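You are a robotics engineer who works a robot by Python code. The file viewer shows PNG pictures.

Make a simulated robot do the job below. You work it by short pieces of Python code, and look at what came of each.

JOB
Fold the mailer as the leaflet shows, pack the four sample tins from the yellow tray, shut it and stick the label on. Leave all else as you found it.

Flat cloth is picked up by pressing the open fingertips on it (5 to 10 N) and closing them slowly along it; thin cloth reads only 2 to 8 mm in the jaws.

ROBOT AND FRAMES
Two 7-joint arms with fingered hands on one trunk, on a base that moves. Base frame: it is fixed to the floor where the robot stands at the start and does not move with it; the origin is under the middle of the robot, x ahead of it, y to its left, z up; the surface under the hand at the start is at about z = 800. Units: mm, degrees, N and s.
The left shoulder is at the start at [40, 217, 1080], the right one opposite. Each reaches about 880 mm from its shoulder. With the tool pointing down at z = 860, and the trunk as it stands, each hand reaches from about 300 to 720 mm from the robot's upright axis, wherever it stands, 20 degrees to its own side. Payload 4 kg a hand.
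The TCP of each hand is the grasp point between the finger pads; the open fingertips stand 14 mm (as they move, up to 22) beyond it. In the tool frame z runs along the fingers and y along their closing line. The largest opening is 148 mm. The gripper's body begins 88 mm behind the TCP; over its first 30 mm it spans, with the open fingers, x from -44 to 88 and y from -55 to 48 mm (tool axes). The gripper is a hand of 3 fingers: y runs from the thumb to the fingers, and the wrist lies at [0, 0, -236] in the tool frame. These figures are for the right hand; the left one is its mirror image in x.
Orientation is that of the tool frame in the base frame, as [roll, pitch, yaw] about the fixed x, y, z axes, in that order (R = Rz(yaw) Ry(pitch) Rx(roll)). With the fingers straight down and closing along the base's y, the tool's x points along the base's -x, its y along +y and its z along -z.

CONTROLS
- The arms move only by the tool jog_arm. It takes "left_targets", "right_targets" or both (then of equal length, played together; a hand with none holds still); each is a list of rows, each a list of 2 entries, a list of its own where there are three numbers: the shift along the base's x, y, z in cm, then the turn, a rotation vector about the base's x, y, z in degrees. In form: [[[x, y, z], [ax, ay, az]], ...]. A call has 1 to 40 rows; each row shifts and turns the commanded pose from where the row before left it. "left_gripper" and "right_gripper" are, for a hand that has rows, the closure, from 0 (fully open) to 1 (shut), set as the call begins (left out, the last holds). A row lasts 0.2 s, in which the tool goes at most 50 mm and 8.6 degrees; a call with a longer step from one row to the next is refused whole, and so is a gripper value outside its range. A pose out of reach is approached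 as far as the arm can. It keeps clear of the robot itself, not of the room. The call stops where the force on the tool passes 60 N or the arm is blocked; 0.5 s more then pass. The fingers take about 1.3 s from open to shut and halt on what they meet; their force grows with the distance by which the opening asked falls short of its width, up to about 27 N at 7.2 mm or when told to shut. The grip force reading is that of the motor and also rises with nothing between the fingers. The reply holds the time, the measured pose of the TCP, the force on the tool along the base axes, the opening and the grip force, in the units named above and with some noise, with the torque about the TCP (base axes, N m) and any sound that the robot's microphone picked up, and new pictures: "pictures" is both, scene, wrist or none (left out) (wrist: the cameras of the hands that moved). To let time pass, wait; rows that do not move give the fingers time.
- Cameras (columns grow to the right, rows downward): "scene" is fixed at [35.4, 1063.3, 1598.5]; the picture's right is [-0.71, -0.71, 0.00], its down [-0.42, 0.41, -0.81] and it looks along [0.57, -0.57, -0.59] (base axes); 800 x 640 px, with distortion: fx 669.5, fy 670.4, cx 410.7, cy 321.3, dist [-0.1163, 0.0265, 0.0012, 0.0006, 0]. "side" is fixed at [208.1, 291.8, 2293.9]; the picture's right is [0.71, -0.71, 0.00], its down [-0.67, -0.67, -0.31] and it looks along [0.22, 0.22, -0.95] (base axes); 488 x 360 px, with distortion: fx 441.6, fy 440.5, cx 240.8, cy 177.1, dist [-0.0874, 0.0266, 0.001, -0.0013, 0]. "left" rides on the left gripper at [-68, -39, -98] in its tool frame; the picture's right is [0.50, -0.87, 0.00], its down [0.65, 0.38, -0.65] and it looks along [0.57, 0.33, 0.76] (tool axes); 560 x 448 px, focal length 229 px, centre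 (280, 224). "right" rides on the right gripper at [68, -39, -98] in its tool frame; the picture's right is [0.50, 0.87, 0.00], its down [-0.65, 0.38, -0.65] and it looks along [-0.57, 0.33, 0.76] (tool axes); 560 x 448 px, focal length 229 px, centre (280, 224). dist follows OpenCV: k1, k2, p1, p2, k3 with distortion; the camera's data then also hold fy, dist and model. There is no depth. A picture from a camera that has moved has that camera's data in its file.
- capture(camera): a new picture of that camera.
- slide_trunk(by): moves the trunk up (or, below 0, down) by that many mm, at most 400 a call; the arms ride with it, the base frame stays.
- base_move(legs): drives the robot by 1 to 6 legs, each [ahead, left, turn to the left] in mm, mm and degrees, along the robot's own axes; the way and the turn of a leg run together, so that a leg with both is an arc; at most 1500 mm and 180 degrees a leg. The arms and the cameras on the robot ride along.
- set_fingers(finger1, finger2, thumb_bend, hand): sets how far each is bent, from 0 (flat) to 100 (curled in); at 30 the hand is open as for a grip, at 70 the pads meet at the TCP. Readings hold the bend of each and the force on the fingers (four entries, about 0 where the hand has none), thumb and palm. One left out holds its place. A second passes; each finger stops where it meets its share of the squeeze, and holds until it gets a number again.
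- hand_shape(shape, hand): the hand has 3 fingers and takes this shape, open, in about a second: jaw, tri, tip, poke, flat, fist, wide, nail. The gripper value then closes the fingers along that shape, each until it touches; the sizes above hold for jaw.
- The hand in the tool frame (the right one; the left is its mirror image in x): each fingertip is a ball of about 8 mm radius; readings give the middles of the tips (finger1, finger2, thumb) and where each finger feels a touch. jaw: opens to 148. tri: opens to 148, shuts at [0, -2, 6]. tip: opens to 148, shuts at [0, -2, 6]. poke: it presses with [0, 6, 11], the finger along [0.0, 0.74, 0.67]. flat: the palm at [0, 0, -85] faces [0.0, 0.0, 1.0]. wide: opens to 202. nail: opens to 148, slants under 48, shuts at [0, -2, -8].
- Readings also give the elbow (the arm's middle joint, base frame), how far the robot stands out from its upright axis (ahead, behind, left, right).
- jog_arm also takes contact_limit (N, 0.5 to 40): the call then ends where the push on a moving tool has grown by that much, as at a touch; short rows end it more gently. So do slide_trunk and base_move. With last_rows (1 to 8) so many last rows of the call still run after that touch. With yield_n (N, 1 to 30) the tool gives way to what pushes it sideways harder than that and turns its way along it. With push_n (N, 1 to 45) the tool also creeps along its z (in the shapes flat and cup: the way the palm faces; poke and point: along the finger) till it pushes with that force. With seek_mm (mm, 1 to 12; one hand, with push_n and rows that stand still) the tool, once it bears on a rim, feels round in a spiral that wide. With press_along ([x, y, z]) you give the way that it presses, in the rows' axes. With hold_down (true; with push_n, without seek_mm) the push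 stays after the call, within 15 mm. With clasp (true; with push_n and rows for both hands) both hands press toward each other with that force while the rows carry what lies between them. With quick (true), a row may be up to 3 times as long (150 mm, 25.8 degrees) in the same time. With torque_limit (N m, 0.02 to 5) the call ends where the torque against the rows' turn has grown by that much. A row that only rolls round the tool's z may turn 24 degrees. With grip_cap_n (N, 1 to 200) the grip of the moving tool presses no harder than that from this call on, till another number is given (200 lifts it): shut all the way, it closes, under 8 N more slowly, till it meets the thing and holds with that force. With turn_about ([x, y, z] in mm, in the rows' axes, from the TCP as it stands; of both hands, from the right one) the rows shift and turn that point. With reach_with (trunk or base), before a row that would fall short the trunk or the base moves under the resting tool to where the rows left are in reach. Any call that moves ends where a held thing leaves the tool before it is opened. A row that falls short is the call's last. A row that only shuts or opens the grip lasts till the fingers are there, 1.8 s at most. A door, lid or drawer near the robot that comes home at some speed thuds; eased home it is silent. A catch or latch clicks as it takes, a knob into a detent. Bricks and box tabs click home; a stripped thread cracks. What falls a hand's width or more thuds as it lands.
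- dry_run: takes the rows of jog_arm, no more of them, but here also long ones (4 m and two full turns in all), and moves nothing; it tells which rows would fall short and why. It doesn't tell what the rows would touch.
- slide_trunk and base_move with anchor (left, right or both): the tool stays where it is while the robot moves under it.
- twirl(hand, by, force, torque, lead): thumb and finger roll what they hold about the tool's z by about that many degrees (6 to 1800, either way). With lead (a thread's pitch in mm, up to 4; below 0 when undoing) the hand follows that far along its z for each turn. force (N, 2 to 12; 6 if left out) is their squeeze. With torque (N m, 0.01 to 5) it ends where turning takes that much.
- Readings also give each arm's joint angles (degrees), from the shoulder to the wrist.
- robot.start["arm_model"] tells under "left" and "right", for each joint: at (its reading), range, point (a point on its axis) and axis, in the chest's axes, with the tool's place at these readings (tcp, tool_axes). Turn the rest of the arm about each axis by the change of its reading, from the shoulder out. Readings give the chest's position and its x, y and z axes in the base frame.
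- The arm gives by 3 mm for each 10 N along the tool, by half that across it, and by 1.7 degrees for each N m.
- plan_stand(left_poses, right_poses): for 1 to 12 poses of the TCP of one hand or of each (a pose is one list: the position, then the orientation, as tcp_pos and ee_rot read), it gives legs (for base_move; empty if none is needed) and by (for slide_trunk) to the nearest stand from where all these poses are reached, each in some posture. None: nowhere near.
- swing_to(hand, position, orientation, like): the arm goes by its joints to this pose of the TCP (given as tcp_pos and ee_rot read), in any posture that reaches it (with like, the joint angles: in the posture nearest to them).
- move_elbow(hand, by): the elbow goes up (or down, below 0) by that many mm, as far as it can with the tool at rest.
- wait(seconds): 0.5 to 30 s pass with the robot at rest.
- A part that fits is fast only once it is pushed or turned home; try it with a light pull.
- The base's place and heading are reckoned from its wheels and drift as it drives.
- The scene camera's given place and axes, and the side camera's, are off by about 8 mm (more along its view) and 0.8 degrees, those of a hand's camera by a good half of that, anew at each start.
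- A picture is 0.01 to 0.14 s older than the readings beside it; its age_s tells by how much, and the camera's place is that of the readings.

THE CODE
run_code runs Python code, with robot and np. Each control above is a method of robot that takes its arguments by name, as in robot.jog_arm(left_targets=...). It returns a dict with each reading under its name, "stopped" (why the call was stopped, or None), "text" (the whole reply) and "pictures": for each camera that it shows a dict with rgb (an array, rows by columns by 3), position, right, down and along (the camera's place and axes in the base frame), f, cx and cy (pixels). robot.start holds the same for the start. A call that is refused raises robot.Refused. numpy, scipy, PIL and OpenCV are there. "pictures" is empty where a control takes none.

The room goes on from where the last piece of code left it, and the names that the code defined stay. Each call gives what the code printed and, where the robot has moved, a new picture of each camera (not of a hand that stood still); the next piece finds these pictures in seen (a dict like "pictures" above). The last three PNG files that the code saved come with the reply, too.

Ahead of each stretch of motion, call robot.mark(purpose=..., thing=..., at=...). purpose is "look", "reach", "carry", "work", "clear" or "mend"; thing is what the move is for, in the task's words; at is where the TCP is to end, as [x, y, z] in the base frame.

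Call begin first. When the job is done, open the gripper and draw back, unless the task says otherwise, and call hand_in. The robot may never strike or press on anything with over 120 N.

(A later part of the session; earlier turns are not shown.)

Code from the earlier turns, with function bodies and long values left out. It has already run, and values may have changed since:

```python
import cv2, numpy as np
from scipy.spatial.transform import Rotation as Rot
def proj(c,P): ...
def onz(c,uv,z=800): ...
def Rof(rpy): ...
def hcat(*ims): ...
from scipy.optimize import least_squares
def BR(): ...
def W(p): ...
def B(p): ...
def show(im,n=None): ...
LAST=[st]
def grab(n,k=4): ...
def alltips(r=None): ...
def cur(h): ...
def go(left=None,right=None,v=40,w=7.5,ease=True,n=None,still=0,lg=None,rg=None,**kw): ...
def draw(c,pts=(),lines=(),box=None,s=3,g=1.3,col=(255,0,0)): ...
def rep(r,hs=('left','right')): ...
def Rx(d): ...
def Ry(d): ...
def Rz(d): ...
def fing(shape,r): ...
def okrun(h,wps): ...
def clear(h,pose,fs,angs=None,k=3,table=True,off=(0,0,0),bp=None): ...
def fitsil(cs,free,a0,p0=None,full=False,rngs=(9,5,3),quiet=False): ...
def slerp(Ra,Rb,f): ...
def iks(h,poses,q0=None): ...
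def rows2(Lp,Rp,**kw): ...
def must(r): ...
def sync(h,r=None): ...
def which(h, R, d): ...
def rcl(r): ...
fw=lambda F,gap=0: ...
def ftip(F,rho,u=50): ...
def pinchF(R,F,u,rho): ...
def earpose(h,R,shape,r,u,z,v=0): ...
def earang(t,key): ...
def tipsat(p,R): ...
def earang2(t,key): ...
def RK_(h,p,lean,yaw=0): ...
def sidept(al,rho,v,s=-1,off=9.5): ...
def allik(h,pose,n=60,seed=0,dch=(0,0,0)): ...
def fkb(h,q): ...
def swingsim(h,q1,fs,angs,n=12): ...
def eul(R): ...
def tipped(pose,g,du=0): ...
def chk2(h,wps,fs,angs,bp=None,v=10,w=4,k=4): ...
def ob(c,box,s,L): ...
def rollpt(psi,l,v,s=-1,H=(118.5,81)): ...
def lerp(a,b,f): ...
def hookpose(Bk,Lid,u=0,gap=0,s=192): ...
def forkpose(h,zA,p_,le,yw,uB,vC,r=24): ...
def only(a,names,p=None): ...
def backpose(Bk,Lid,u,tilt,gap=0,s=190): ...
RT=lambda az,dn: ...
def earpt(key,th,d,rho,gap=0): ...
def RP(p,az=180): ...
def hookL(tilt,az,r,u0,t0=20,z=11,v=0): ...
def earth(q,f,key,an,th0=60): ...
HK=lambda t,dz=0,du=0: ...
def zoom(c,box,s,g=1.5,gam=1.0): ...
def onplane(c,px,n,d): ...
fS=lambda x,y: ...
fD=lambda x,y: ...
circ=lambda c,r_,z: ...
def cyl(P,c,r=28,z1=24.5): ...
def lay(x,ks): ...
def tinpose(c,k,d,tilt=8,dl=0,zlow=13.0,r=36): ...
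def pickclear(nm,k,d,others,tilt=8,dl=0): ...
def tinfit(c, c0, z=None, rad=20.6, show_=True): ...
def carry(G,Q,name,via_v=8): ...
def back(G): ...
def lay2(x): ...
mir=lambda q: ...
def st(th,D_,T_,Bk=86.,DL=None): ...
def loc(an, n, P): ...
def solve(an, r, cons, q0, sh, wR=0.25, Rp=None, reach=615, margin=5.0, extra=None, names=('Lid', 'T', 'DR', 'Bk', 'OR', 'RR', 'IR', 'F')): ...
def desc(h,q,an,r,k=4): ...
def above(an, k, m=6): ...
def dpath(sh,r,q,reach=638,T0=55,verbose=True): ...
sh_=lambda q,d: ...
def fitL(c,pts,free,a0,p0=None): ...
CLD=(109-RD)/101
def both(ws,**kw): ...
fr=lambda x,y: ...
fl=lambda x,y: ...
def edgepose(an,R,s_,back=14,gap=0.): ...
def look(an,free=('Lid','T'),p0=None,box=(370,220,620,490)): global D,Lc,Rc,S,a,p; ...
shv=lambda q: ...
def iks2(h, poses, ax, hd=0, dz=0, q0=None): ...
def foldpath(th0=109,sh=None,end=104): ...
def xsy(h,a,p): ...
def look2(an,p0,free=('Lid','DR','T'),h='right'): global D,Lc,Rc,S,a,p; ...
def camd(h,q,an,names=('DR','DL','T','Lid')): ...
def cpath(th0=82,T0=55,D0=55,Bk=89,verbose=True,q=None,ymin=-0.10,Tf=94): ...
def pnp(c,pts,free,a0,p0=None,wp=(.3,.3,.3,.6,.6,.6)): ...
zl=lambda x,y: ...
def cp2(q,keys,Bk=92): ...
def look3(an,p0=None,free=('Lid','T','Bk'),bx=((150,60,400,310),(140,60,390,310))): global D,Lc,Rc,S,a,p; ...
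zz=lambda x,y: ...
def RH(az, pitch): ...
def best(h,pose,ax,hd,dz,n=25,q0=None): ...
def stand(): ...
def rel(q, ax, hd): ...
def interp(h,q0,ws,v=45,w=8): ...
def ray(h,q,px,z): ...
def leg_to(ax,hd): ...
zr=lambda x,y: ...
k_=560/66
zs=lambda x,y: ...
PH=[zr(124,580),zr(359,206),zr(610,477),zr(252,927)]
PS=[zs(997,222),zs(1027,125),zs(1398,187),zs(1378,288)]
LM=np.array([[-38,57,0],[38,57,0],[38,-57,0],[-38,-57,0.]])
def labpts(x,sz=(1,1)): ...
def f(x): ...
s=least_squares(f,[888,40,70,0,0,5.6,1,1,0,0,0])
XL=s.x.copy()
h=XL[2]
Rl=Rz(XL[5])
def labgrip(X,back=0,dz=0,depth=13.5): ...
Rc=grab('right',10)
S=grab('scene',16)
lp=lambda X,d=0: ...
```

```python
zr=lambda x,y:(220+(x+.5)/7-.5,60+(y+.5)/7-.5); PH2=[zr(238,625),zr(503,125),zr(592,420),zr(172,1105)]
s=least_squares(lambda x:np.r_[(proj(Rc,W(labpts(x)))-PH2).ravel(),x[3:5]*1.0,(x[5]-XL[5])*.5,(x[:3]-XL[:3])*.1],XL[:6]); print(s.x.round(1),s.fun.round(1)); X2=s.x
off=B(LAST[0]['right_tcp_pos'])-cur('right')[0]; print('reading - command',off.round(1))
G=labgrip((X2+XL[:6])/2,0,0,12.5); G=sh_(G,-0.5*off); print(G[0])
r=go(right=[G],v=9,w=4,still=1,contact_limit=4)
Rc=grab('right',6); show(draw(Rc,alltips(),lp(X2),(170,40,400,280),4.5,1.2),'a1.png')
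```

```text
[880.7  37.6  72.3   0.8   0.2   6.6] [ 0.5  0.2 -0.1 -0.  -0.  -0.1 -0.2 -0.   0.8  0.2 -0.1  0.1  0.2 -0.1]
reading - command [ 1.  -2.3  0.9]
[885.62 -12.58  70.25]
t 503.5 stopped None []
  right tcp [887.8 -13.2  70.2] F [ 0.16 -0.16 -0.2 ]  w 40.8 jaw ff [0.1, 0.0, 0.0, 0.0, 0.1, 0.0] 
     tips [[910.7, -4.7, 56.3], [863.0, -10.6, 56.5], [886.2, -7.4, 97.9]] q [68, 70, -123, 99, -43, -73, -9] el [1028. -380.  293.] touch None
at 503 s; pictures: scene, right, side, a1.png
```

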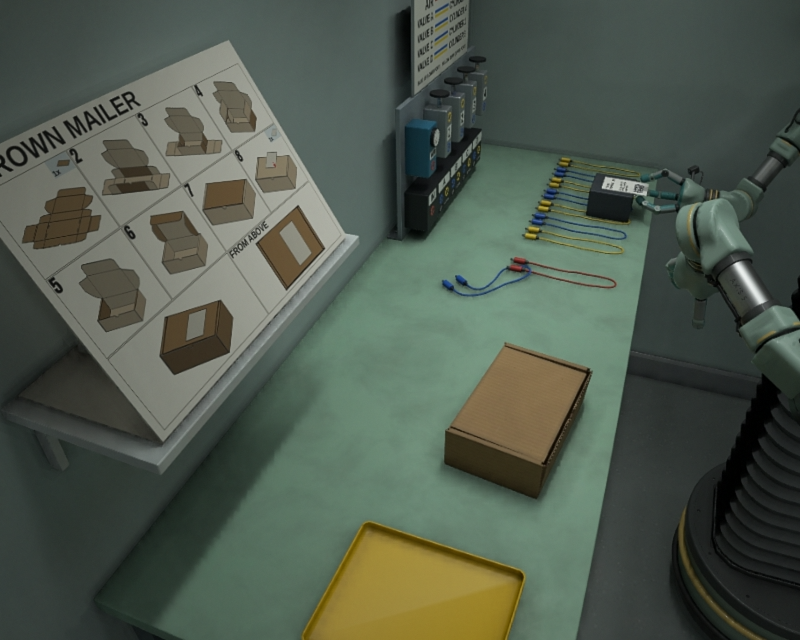

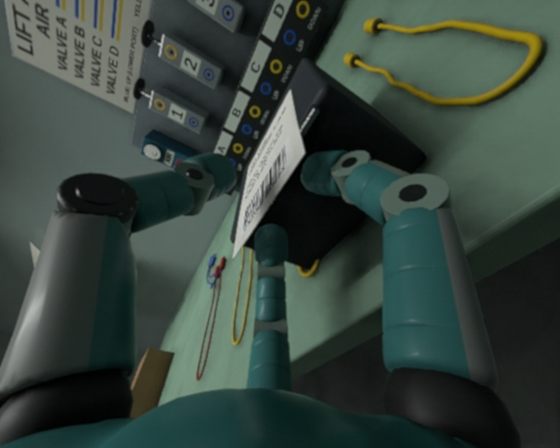

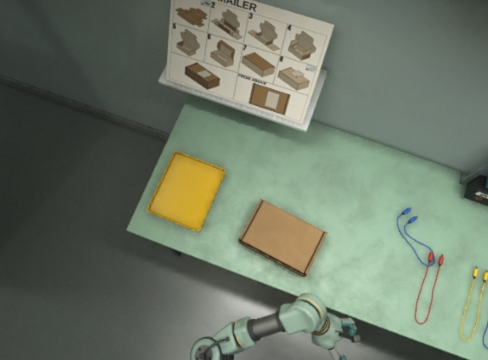

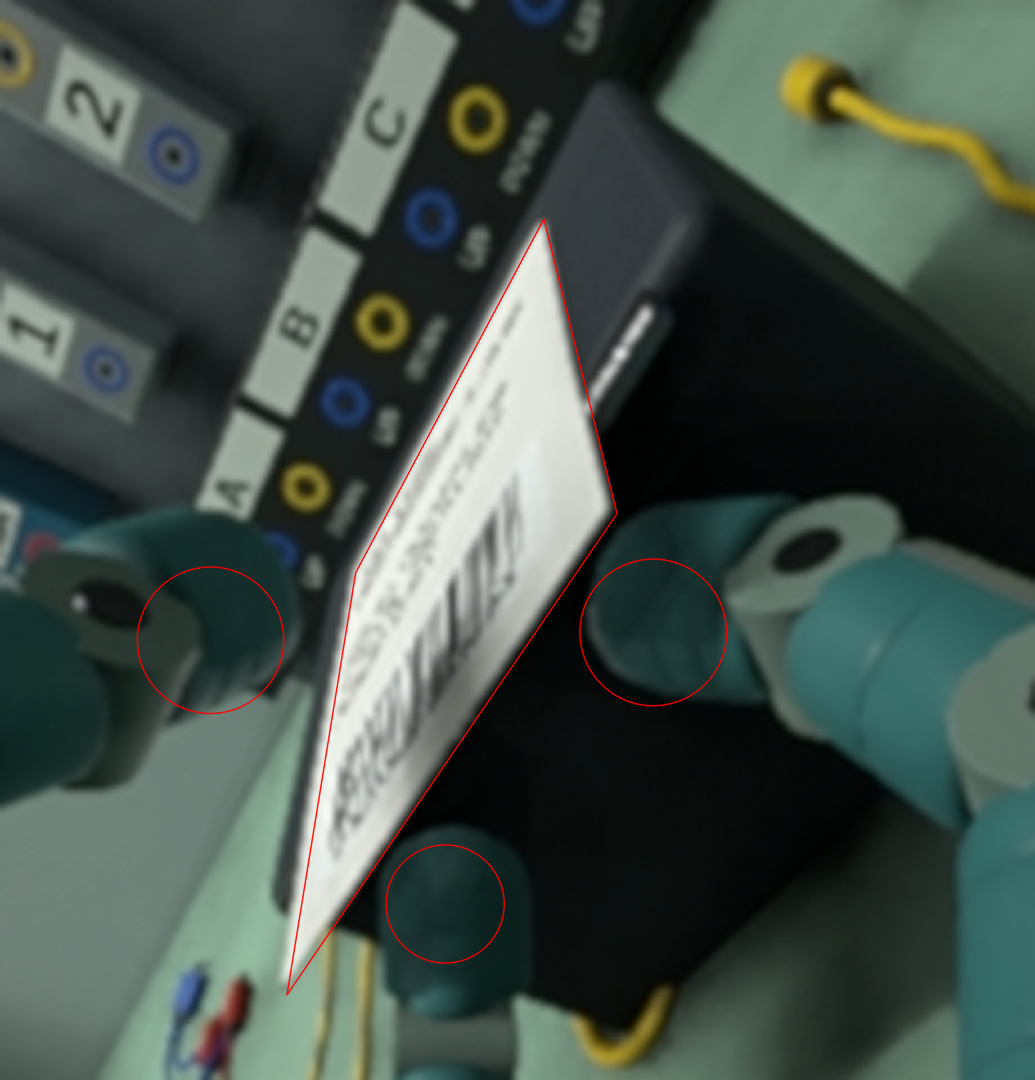

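```python
robot.mark(purpose='reach',thing='label (pinch its free end)',at=W(G[0]).round().tolist())
r=rep(robot.jog_arm(right_targets=[[[0,0,0],[0,0,0]]]*3,right_gripper=1.0,grip_cap_n=14),['right']); print(r['right_fingertips'],r['right_finger_force'],r['right_touch'],r['right_wrist_torque'])
Rc=grab('right',6); show(draw(Rc,alltips(),lp(X2),(170,40,400,280),4.5,1.2),'a1.png')
```

```text
t 505.8 stopped None []
  right tcp [887.9 -12.   69. ] F [ 0.18  0.17 -0.13] mean w 2.3 jaw ff [0.0, 0.0, 0.0, 0.0, 11.4, 0.0] 
     tips [[892.4, -5.3, 65.1], [880.4, -8.0, 65.4], [888.1, -6.5, 78.1]] q [68, 70, -123, 99, -43, -73, -9] el [1028. -380.  293.] touch [(2, [886.6, -6.8, 72.6], [-1.5, -0.3, -5.6])]
[[5.3, 3.8, 6.2], [-6.9, 3.6, 4.9], [0.8, -9.2, 5.4]] 13.7 [None, None, [-0.7, -3.6, 5.3]] [-0.02, 0.1, -0.07]
at 506 s; pictures: scene, right, side, a1.png
```

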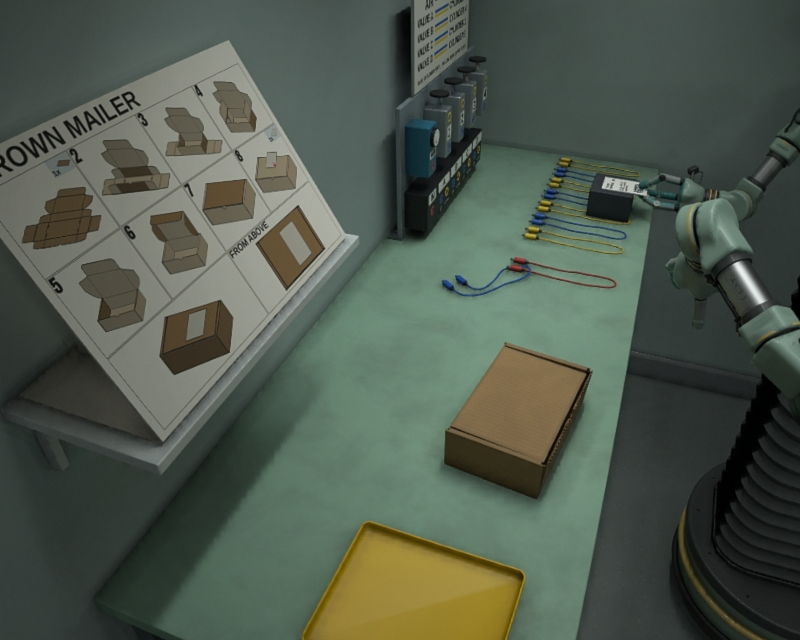

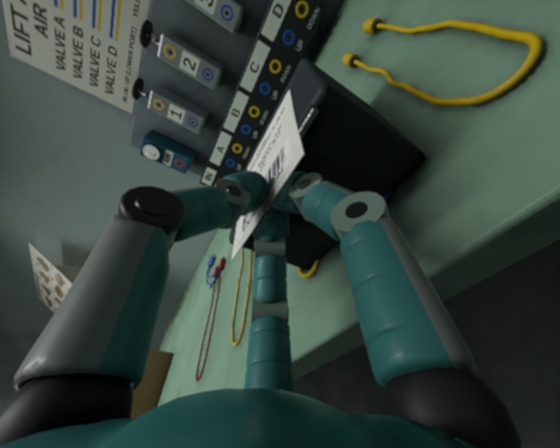

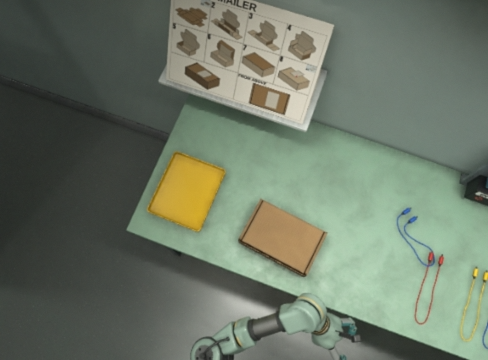

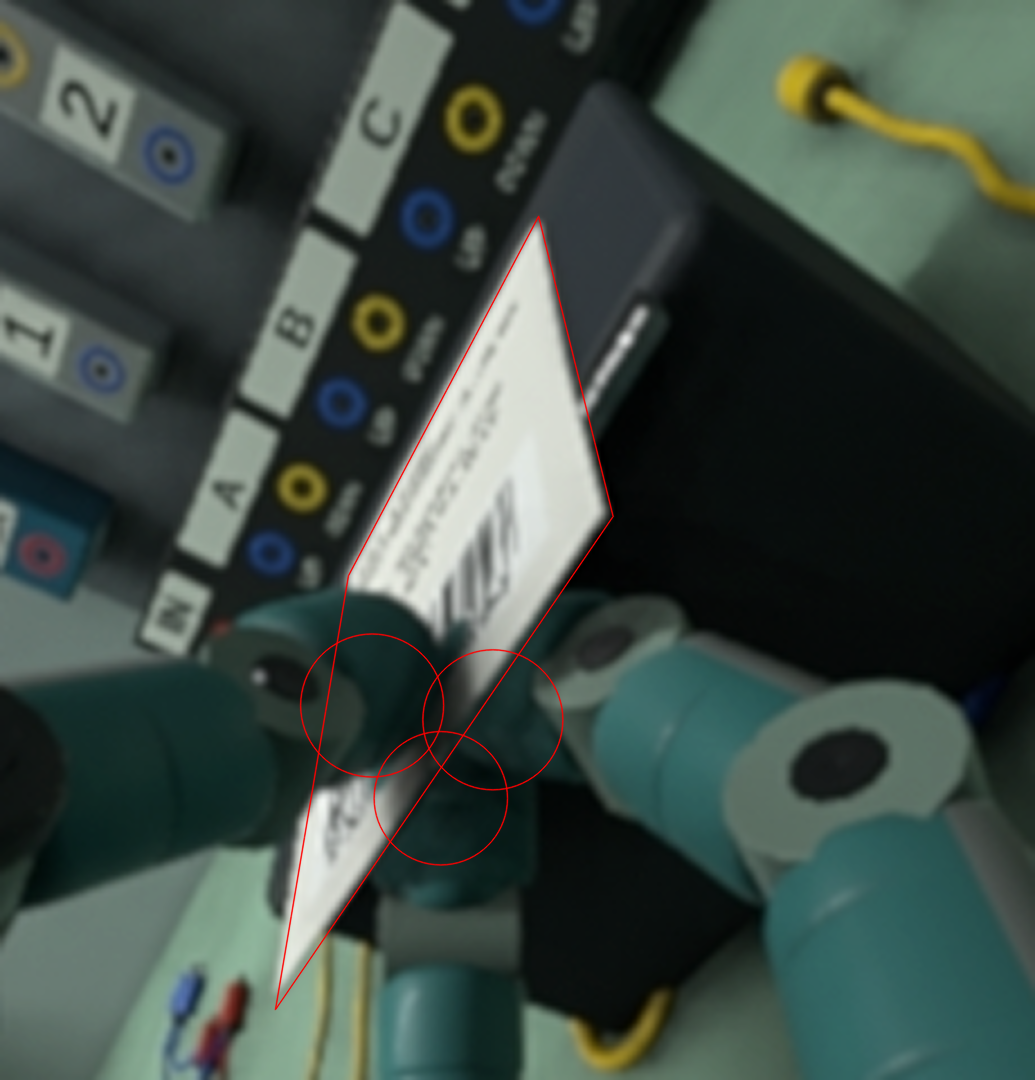

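```python
robot.mark(purpose='carry',thing='label (off the dispenser, to the lid)',at=W([20,-48,104]).round().tolist())
g0=cur('right'); dv=Rz(6.7)@np.array([0,-1.,0])
r=go(right=[sh_(g0,dv*10+[0,0,10])],v=2.5,still=2,contact_limit=10); print(r['right_fingertips'],r['right_finger_force'],r['right_wrist_torque'])
Rc=grab('right',6); S=grab('scene',10); show(hcat(draw(Rc,alltips(),lp(X2),(170,40,400,280),3.5,1.2),zoom(S,(580,160,690,230),7,1.3)),'a1.png')
```

```text
t 507.4 stopped stopped in row 5 (right hand): the force on the tool changed by as much as was asked; the commanded pose now lies on the row's line, as far along as the tool got ["stopped in row 5 (right hand): the force on the tool changed by as much as was asked; the commanded pose now lies on the row's line, as far along as the tool got"]
  right tcp [887.3 -15.1  72.5] F [ 0.86 -0.27  0.  ]  w 1.3 jaw ff [0.0, 0.0, 0.0, 0.0, 13.0, 0.0] 
     tips [[891.8, -8.3, 68.6], [879.9, -11.1, 68.9], [887.3, -10.8, 80.2]] q [68, 70, -122, 100, -43, -73, -10] el [1027. -384.  296.] touch [(2, [886.6, -10.4, 75.0], [-0.8, 0.4, -5.2])]
[[5.3, 3.8, 6.2], [-6.9, 3.6, 4.9], [0.5, -7.7, 4.3]] 14.0 [0.0, 0.02, 0.0]
at 507 s; pictures: scene, right, side, a1.png
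```

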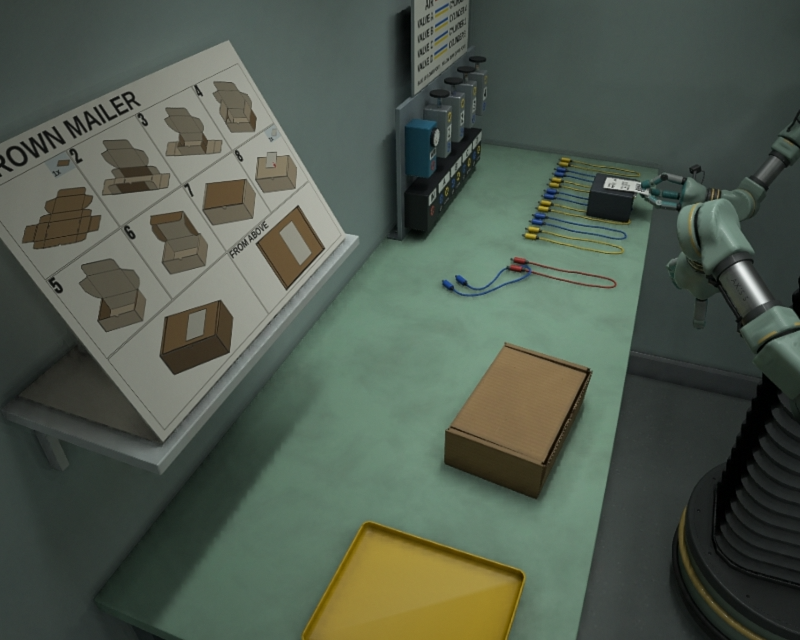

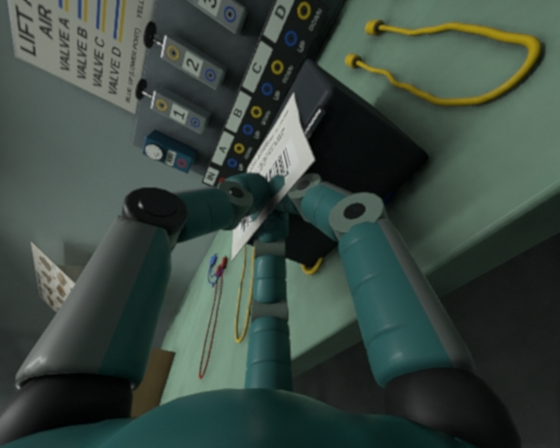

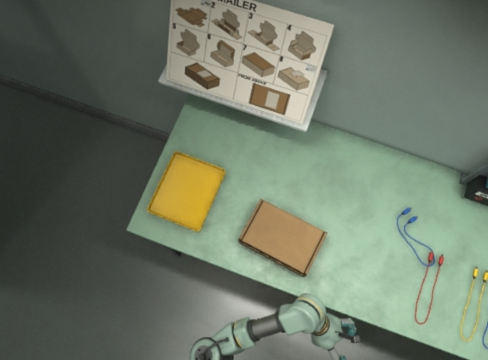

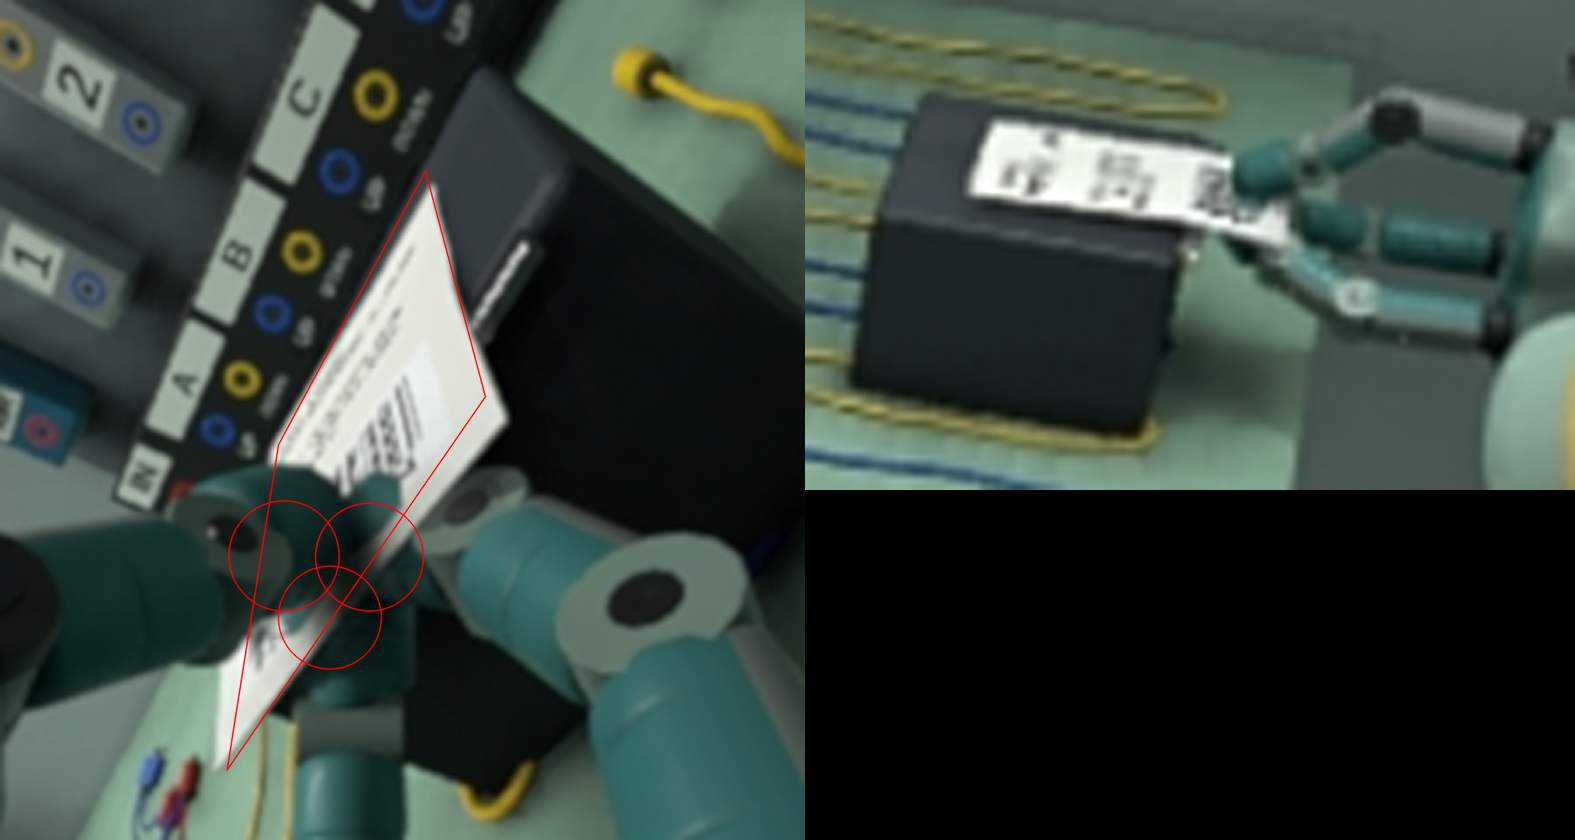

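```python
g1=cur('right')
r=go(right=[sh_(g1,dv*8+[0,0,18]),sh_(g1,dv*22+[0,0,60])],v=7,still=1,contact_limit=8); print(r['right_fingertips'],r['right_finger_force'],r['right_wrist_torque'])
Rc=grab('right',6); S=grab('scene',10); show(hcat(zoom(Rc,(170,40,400,280),3.5,1.2),zoom(S,(580,130,700,230),8.4,1.3)),'a1.png')
```

```text
t 510.9 stopped None []
  right tcp [890.2 -36.5 131.2] F [ 0.02  0.73 -0.3 ]  w 1.3 jaw ff [0.0, 0.0, 0.0, 0.1, 13.0, 0.0] 
     tips [[894.7, -29.7, 127.3], [882.7, -32.5, 127.6], [890.2, -32.1, 138.9]] q [74, 79, -121, 112, -43, -66, -20] el [1053. -429.  327.] touch [(2, [889.7, -31.4, 134.5], [-0.5, 0.7, -4.4])]
[[5.3, 3.8, 6.2], [-6.9, 3.6, 4.9], [0.5, -7.7, 4.3]] 13.9 [0.01, -0.02, 0.0]
at 511 s; pictures: scene, right, side, a1.png
```

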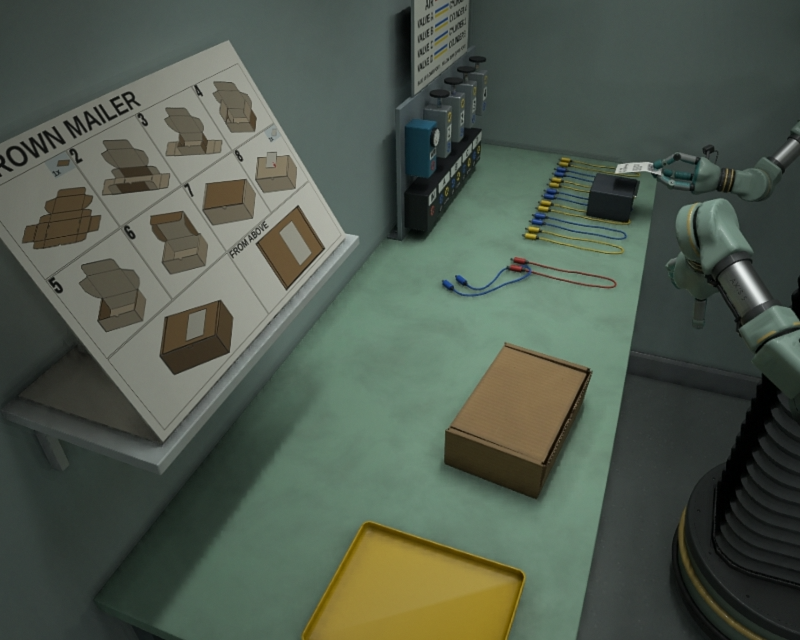

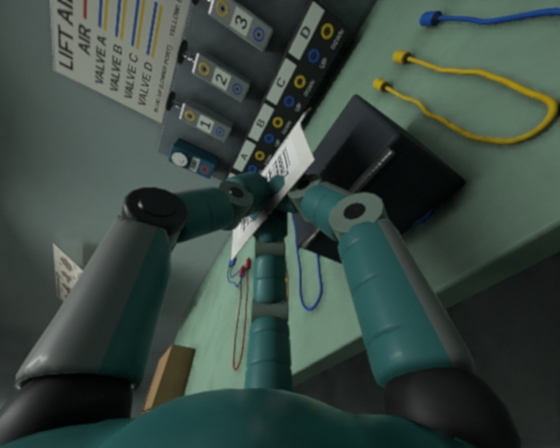

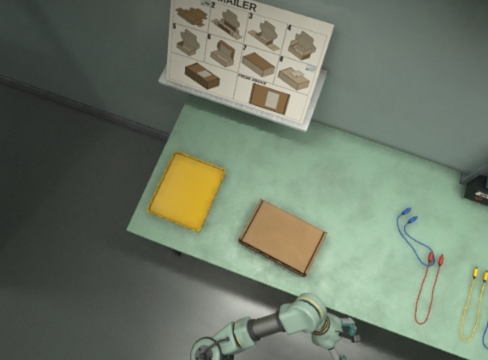

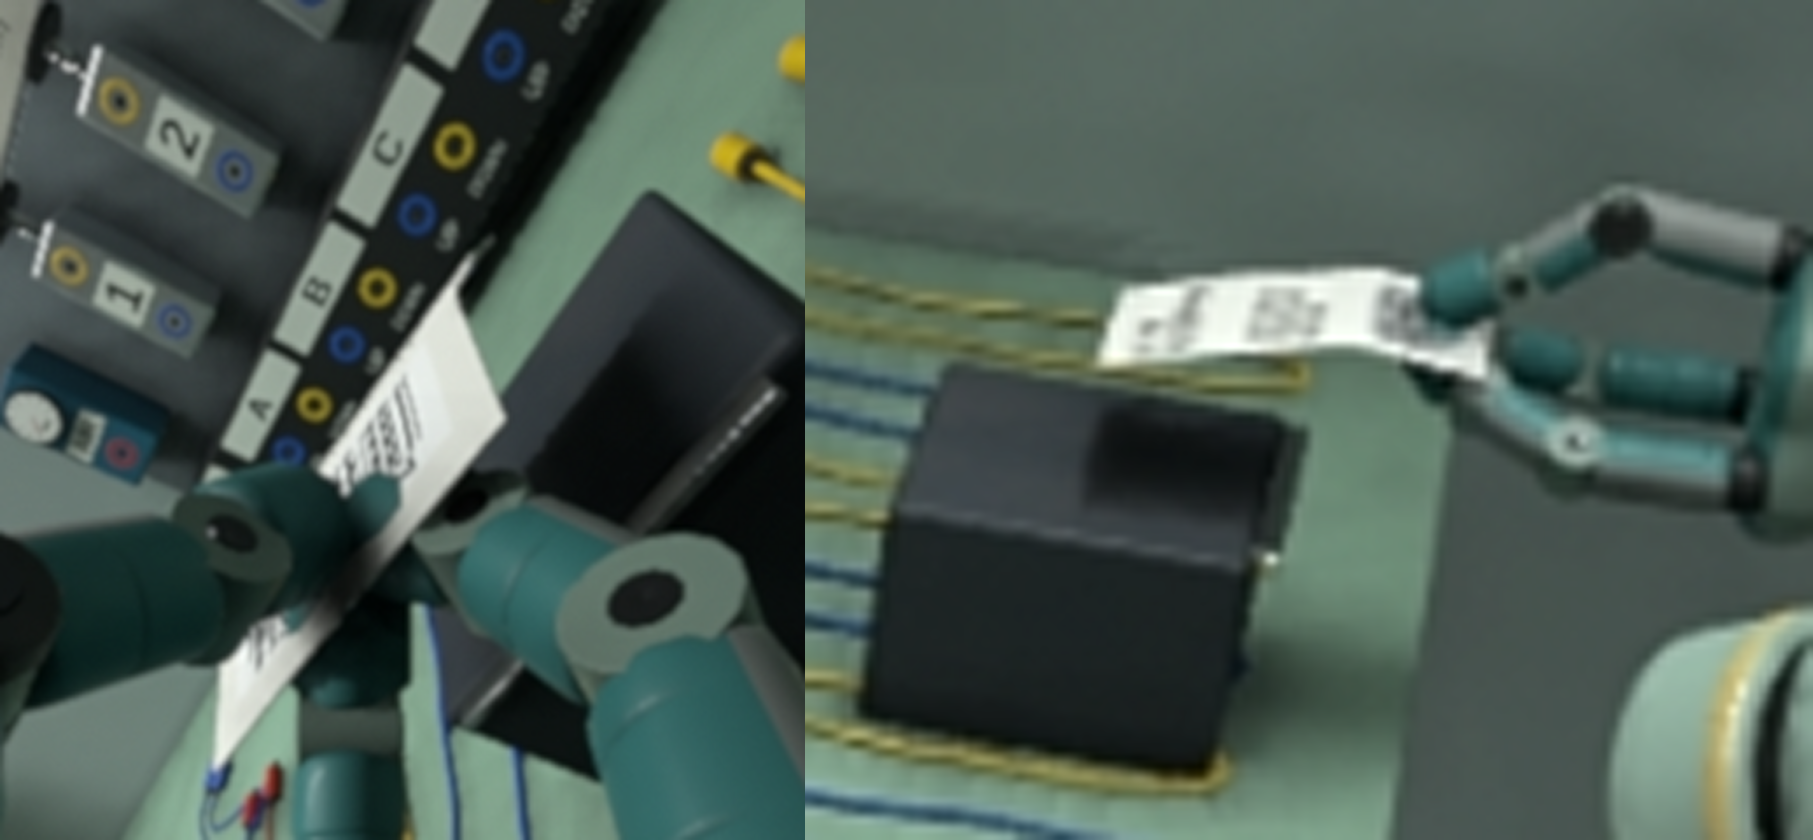

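```python
AQ,HQ=[-20,-640],0
print(leg_to(AQ,HQ))
r=rep(robot.base_move(legs=[leg_to(AQ,HQ)])); print(r['robot x, y, heading'],stand()); sync('left'); sync('right')
S=grab('scene',12); D=grab('side',12); Rc=grab('right',6); Lc=grab('left',6)
u=proj(S,W([cur('right')[0]]))[0].round().astype(int); u2=proj(D,W([cur('right')[0]]))[0].round().astype(int); print(u,u2)
BS=(u[0]-85,u[1]-45,u[0]+35,u[1]+45); BD=(u2[0]-35,max(0,u2[1]-60),min(488,u2[0]+55),min(360,u2[1]+15)); print(BS,BD)
show(draw(S,alltips(),[],BS,10,1.2),'a1.png'); show(draw(D,alltips(),[],BD,12,1.0),'a2.png')
```

```text
[-0.3538334568190909, 516.9097482185653, -6.0680416891254545]
t 514.1 stopped None []
  left tcp [-191.1 -227.   173.4] F [-0.34 -0.73 -0.6 ]  w 66.8 wide ff [0.0, 0.1, 0.1, 0.0, 0.1, 0.1] 
     tips [[-169.7, -190.4, 174.7], [-221.8, -230.3, 144.7], [-171.1, -262.6, 185.1]] q [60, 53, -47, 112, 142, -108, 121] el [-504. -389.  263.] touch None
  right tcp [ 440.2 -107.6  130.5] F [-0.67  0.21 -0.4 ]  w 1.3 jaw ff [0.1, 0.0, 0.1, 0.0, 13.0, 0.0] 
     tips [[445.4, -101.4, 126.6], [433.2, -102.8, 126.9], [440.7, -103.3, 138.2]] q [74, 79, -121, 112, -43, -66, -20] el [ 560. -510.  322.] touch [(2, [440.1, -102.2, 133.5], [-0.5, 1.1, -4.7])]
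[-152.3, 204.8, 17.8] (array([ -10.13, -644.02]), np.float64(0.16804168912545592))
[652 257] [402 333]
(np.int64(567), np.int64(212), np.int64(687), np.int64(302)) (np.int64(367), np.int64(273), np.int64(457), np.int64(348))
at 514 s; pictures: scene, right, left, side, a1.png, a2.png
```

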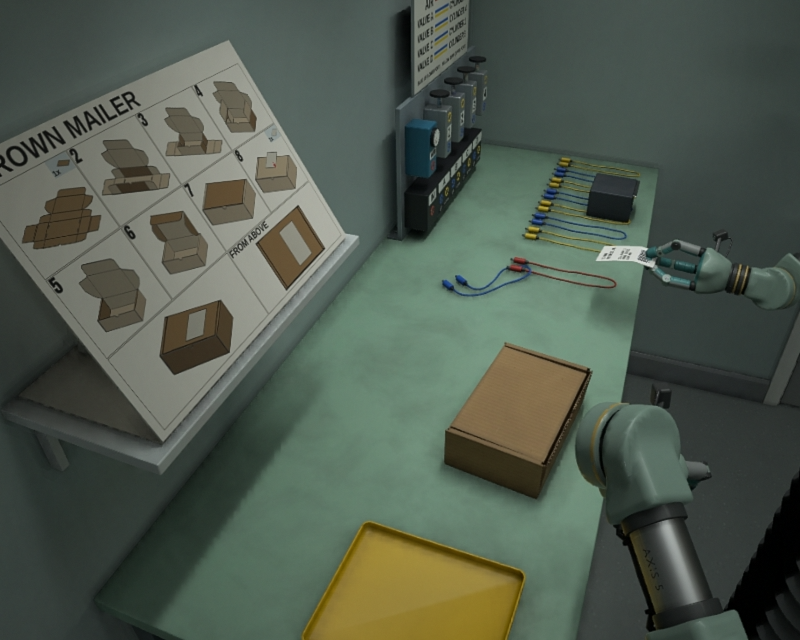

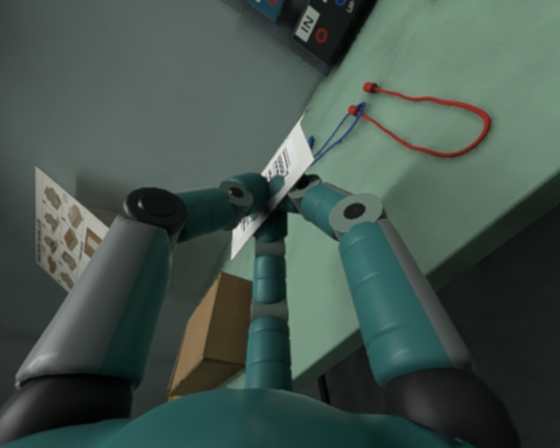

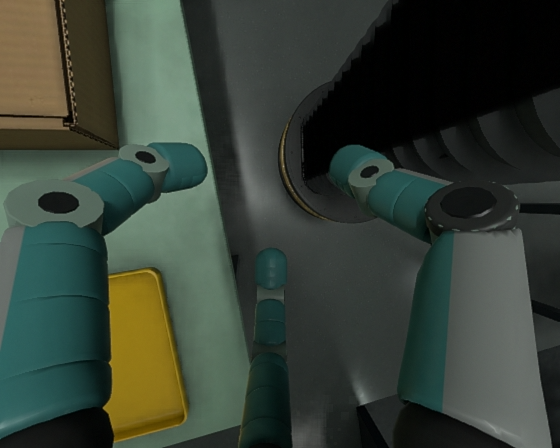

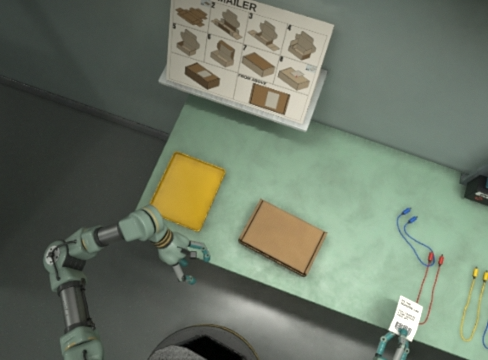

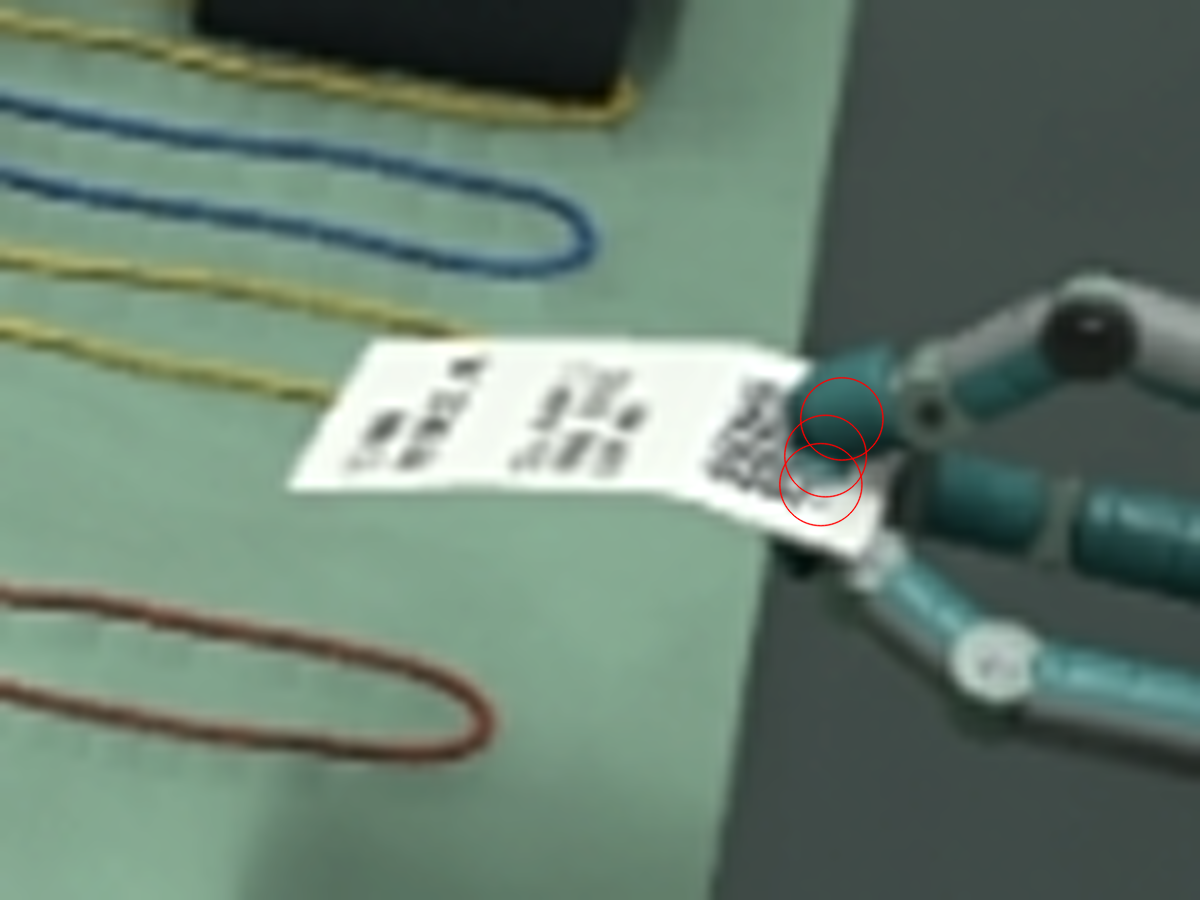

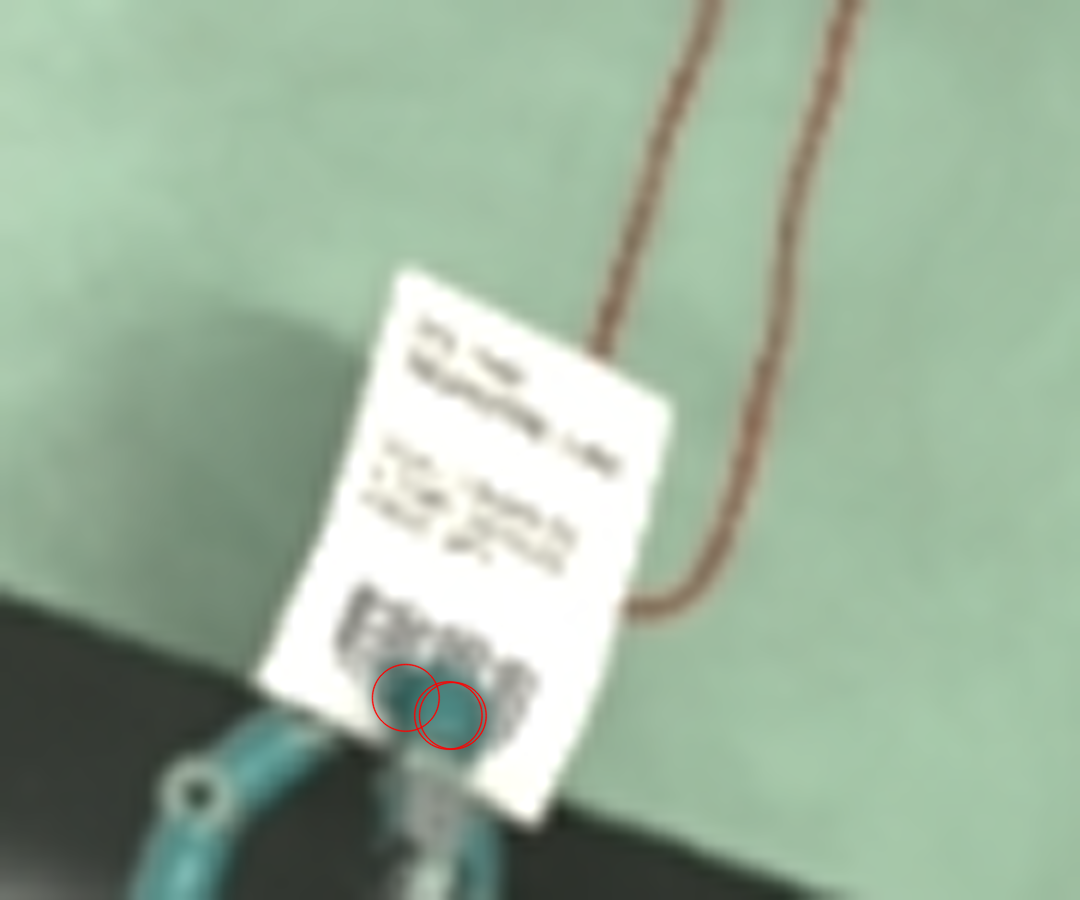

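```python
def chain(x):  # near-edge centre (3), yaw, roll, three slopes -> 8 corners: left0..3, right0..3
    c=[np.zeros(3)]
    for s_ in x[5:8]: c.append(c[-1]+38*np.array([0,np.cos(np.radians(s_)),np.sin(np.radians(s_))]))
    c=np.array(c); P=np.r_[c+[-38,0,0],c+[38,0,0]]; return np.array(x[:3])+P@(Rz(x[3])@Ry(x[4])).T
show(zoom(Rc,(215,100,335,275),6,1.1),'a3.png')
def uz(box,s): return lambda x,y:(box[0]+(x+.5)/s-.5,box[1]+(y+.5)/s-.5)
zs=uz(BS,10); zd=uz(BD,12)
OS={3:zs(287,490),2:zs(470,484),1:zs(657,491),0:zs(857,557),7:zs(372,340),5:zs(745,345)}
OD={3:zd(403,263),7:zd(675,405),4:zd(537,833),0:zd(254,684)}
OH={4:(314.3,158.8),0:(230.6,260.5),5:(300,122)}
def fitchain(x0,obs,drift=True):
    def f(x):
        P=chain(x); res=[]
        for c,o,dr in obs: res.append((proj(c,W(P[list(o)]+(x[8:11] if dr else 0)))-np.array(list(o.values()))).ravel())
        return np.concatenate(res+[x[8:11]*[.1,.1,.4],[x[4]*.1]])
    s=least_squares(f,np.r_[x0,0,0,0]); print(s.x.round(1),s.fun.round(1)); return s.x
q=(B(LAST[0]['right_tcp_pos']),BR().T@Rof(LAST[0]['right_ee_rot']))
XC=fitchain([440,-114,130,1,0,12,-10,-14],[(S,OS,1),(D,OD,1),(Rc,OH,0)])
PT=(chain(XC)-q[0])@q[1]; print('tool frame centre line',((PT[:4]+PT[4:])/2).round(1).tolist(),'cross',(PT[4]-PT[0]).round(1))
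aL,pL=fitsil([Lc],['F'],dict(st(-1,90,86,93),F=85),[0,0,0,0,0,0]); aR,pR=fitsil([Rc],['F'],dict(st(-1,90,86,93),F=85),[0,0,0,0,0,0]); aS,pS=fitsil([S,D],['F','Bk'],dict(st(-1,90,86,93),F=85),[0,0,0,0,0,0])
```

```text
[ 438.3 -113.5  131.3    0.2    3.9    5.3  -12.4  -16.8   -3.3   -2.5   -0.3] [-0.5 -0.2  0.2 -0.   1.   0.2  0.1 -0.   0.1  0.3 -0.2 -0.1  0.4  0.2 -0.1  0.1 -0.2 -0.8  0.4 -0.5 -0.2  0.   0.1  0.1  0.1 -0.1 -0.3 -0.3 -0.1  0.4]
tool frame centre line [[-2.0, -0.8, -5.8], [-1.3, -4.4, 32.0], [-1.4, 3.6, 69.1], [-1.6, 14.4, 105.5]] cross [75.8  4.8 -0.9]
n [38] med 0.04 pose [ 0.3 -3.   0.   0.   0.  -0.1] {'F': 85.0, 'Bk': 93.0, 'DR': 90.0, 'Lid': 88.0, 'DL': 90.0, 'FL': 90.0, 'BL': 90.0, 'OL': 90.0, 'RL': 90.0, 'IL': 90.0, 'BRr': 90.0, 'FR': 90.0, 'OR': 90.0, 'RR': 90.0, 'IR': 90.0, 'T': 86.0}
n [83] med 0.65 pose [-11.9   3.3   0.    0.    0.    6.8] {'F': 73.4, 'Bk': 93.0, 'DR': 90.0, 'Lid': 88.0, 'DL': 90.0, 'FL': 90.0, 'BL': 90.0, 'OL': 90.0, 'RL': 90.0, 'IL': 90.0, 'BRr': 90.0, 'FR': 90.0, 'OR': 90.0, 'RR': 90.0, 'IR': 90.0, 'T': 86.0}
n [157, 232] med 0.56 pose [ 0.  -0.2  0.   0.   0.   0.1] {'F': 83.5, 'Bk': 90.9, 'DR': 90.0, 'Lid': 88.0, 'DL': 90.0, 'FL': 90.0, 'BL': 90.0, 'OL': 90.0, 'RL': 90.0, 'IL': 90.0, 'BRr': 90.0, 'FR': 90.0, 'OR': 90.0, 'RR': 90.0, 'IR': 90.0, 'T': 86.0}
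at 514 s; pictures: a3.png
```

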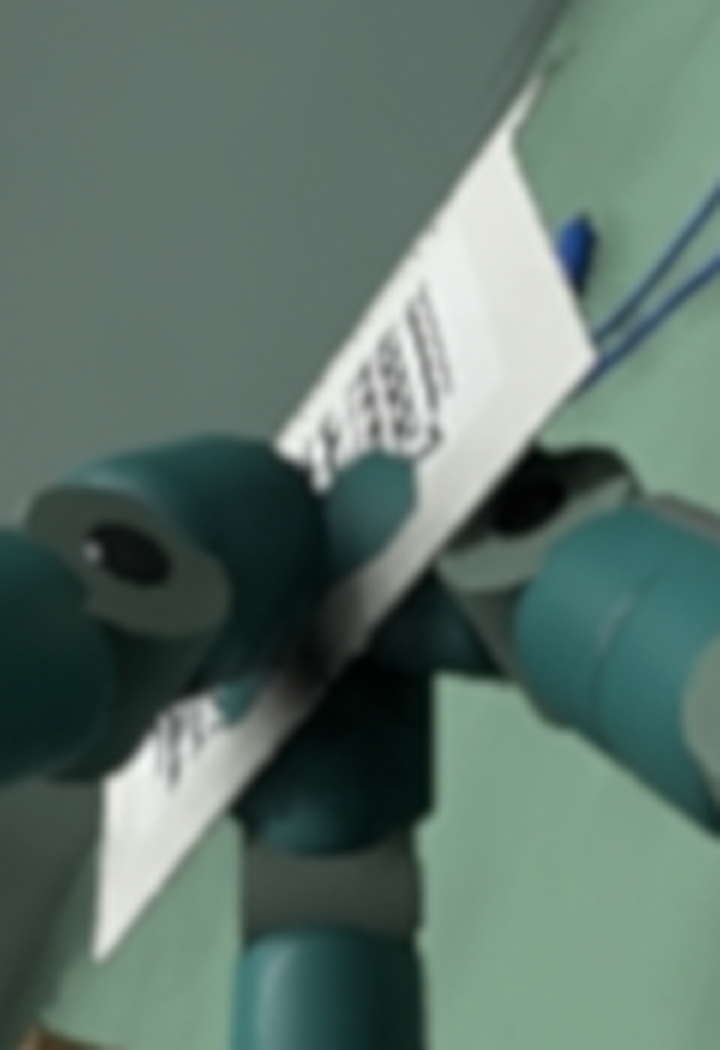

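```python
NE=(PT[0]+PT[4])/2; RLAB=RH(90,0).T@(Rz(0)@np.eye(3))
q=(B(LAST[0]['right_tcp_pos']),BR().T@Rof(LAST[0]['right_ee_rot']))
Rrel=(Rz(XC[3])@Ry(XC[4])).T@q[1]      # tool in the label's level frame
def holdpose(ne,pitch,yaw=0): R=Rz(yaw)@Rx(-pitch)@Rrel; return np.array(ne,float)-R@NE,R
DR_=-XC[8:11]*[1,1,0]; HV=holdpose(np.array([20.4,-48,128])+DR_,13)
wr=[(np.array([300,-85,150.]),slerp(cur('right')[1],HV[1],.3)),(np.array([130,-55,148.]),slerp(cur('right')[1],HV[1],.8)),HV]
BOX=dict(st(-1,90,86,92),F=84); F8=fing('jaw',8)
LD=holdpose(np.array([20.4,-52,98]),13); print(HV[0],clear('right',LD,[F8]*3,BOX,k=5),okrun('right',wr+[LD]),iks('right',interp('right',cur('right'),wr+[LD]))[-1],CLD)
robot.mark(purpose='carry',thing='label (onto the lid)',at=W(LD[0]).round().tolist())
r=must(go(right=wr,v=30,w=5,still=2))
S=grab('scene',12); D=grab('side',12); Rc=grab('right',6)
BS=(470,335,620,455); BD=(255,200,325,285)
tg=lambda d=0:[W(np.array([[-17.6,57,75],[58.4,57,75],[58.4,-57,75],[-17.6,-57,75],[-17.6,57,75]])+d)]
show(draw(S,[],tg(),BS,8,1.2),'a1.png'); show(draw(D,[],tg(),BD,12,1.0),'a2.png'); show(draw(Rc,[],tg(DR_),(190,40,420,330),3.6,1.2),'a3.png')
```

```text
[ 25.69 -39.91 125.99] [('f1p/F', 1.0), ('f1m/F', 2.0), ('f1m/Lid', 2.3), ('f1m/T', 2.8), ('f1d/Lid', 3.7)] OK ([66, 19, -102, 108, 22, -112, -46], 0, [297, -278, 212]) 0.6633663366336634
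t 519.0 stopped None []
  right tcp [ 23.6 -39.7 127.4] F [ 0.01 -0.12  0.  ] mean w 1.3 jaw ff [0.0, 0.0, 0.1, 0.1, 13.0, 0.0] 
     tips [[29.1, -34.3, 122.6], [16.9, -35.9, 122.3], [23.5, -33.7, 133.9]] q [68, 20, -99, 112, 25, -114, -48] el [ 305. -276.  229.] touch [(2, [23.2, -34.4, 129.0], [-0.3, -0.6, -4.9])]
at 519 s; pictures: scene, right, left, side, a1.png, a2.png, a3.png
```

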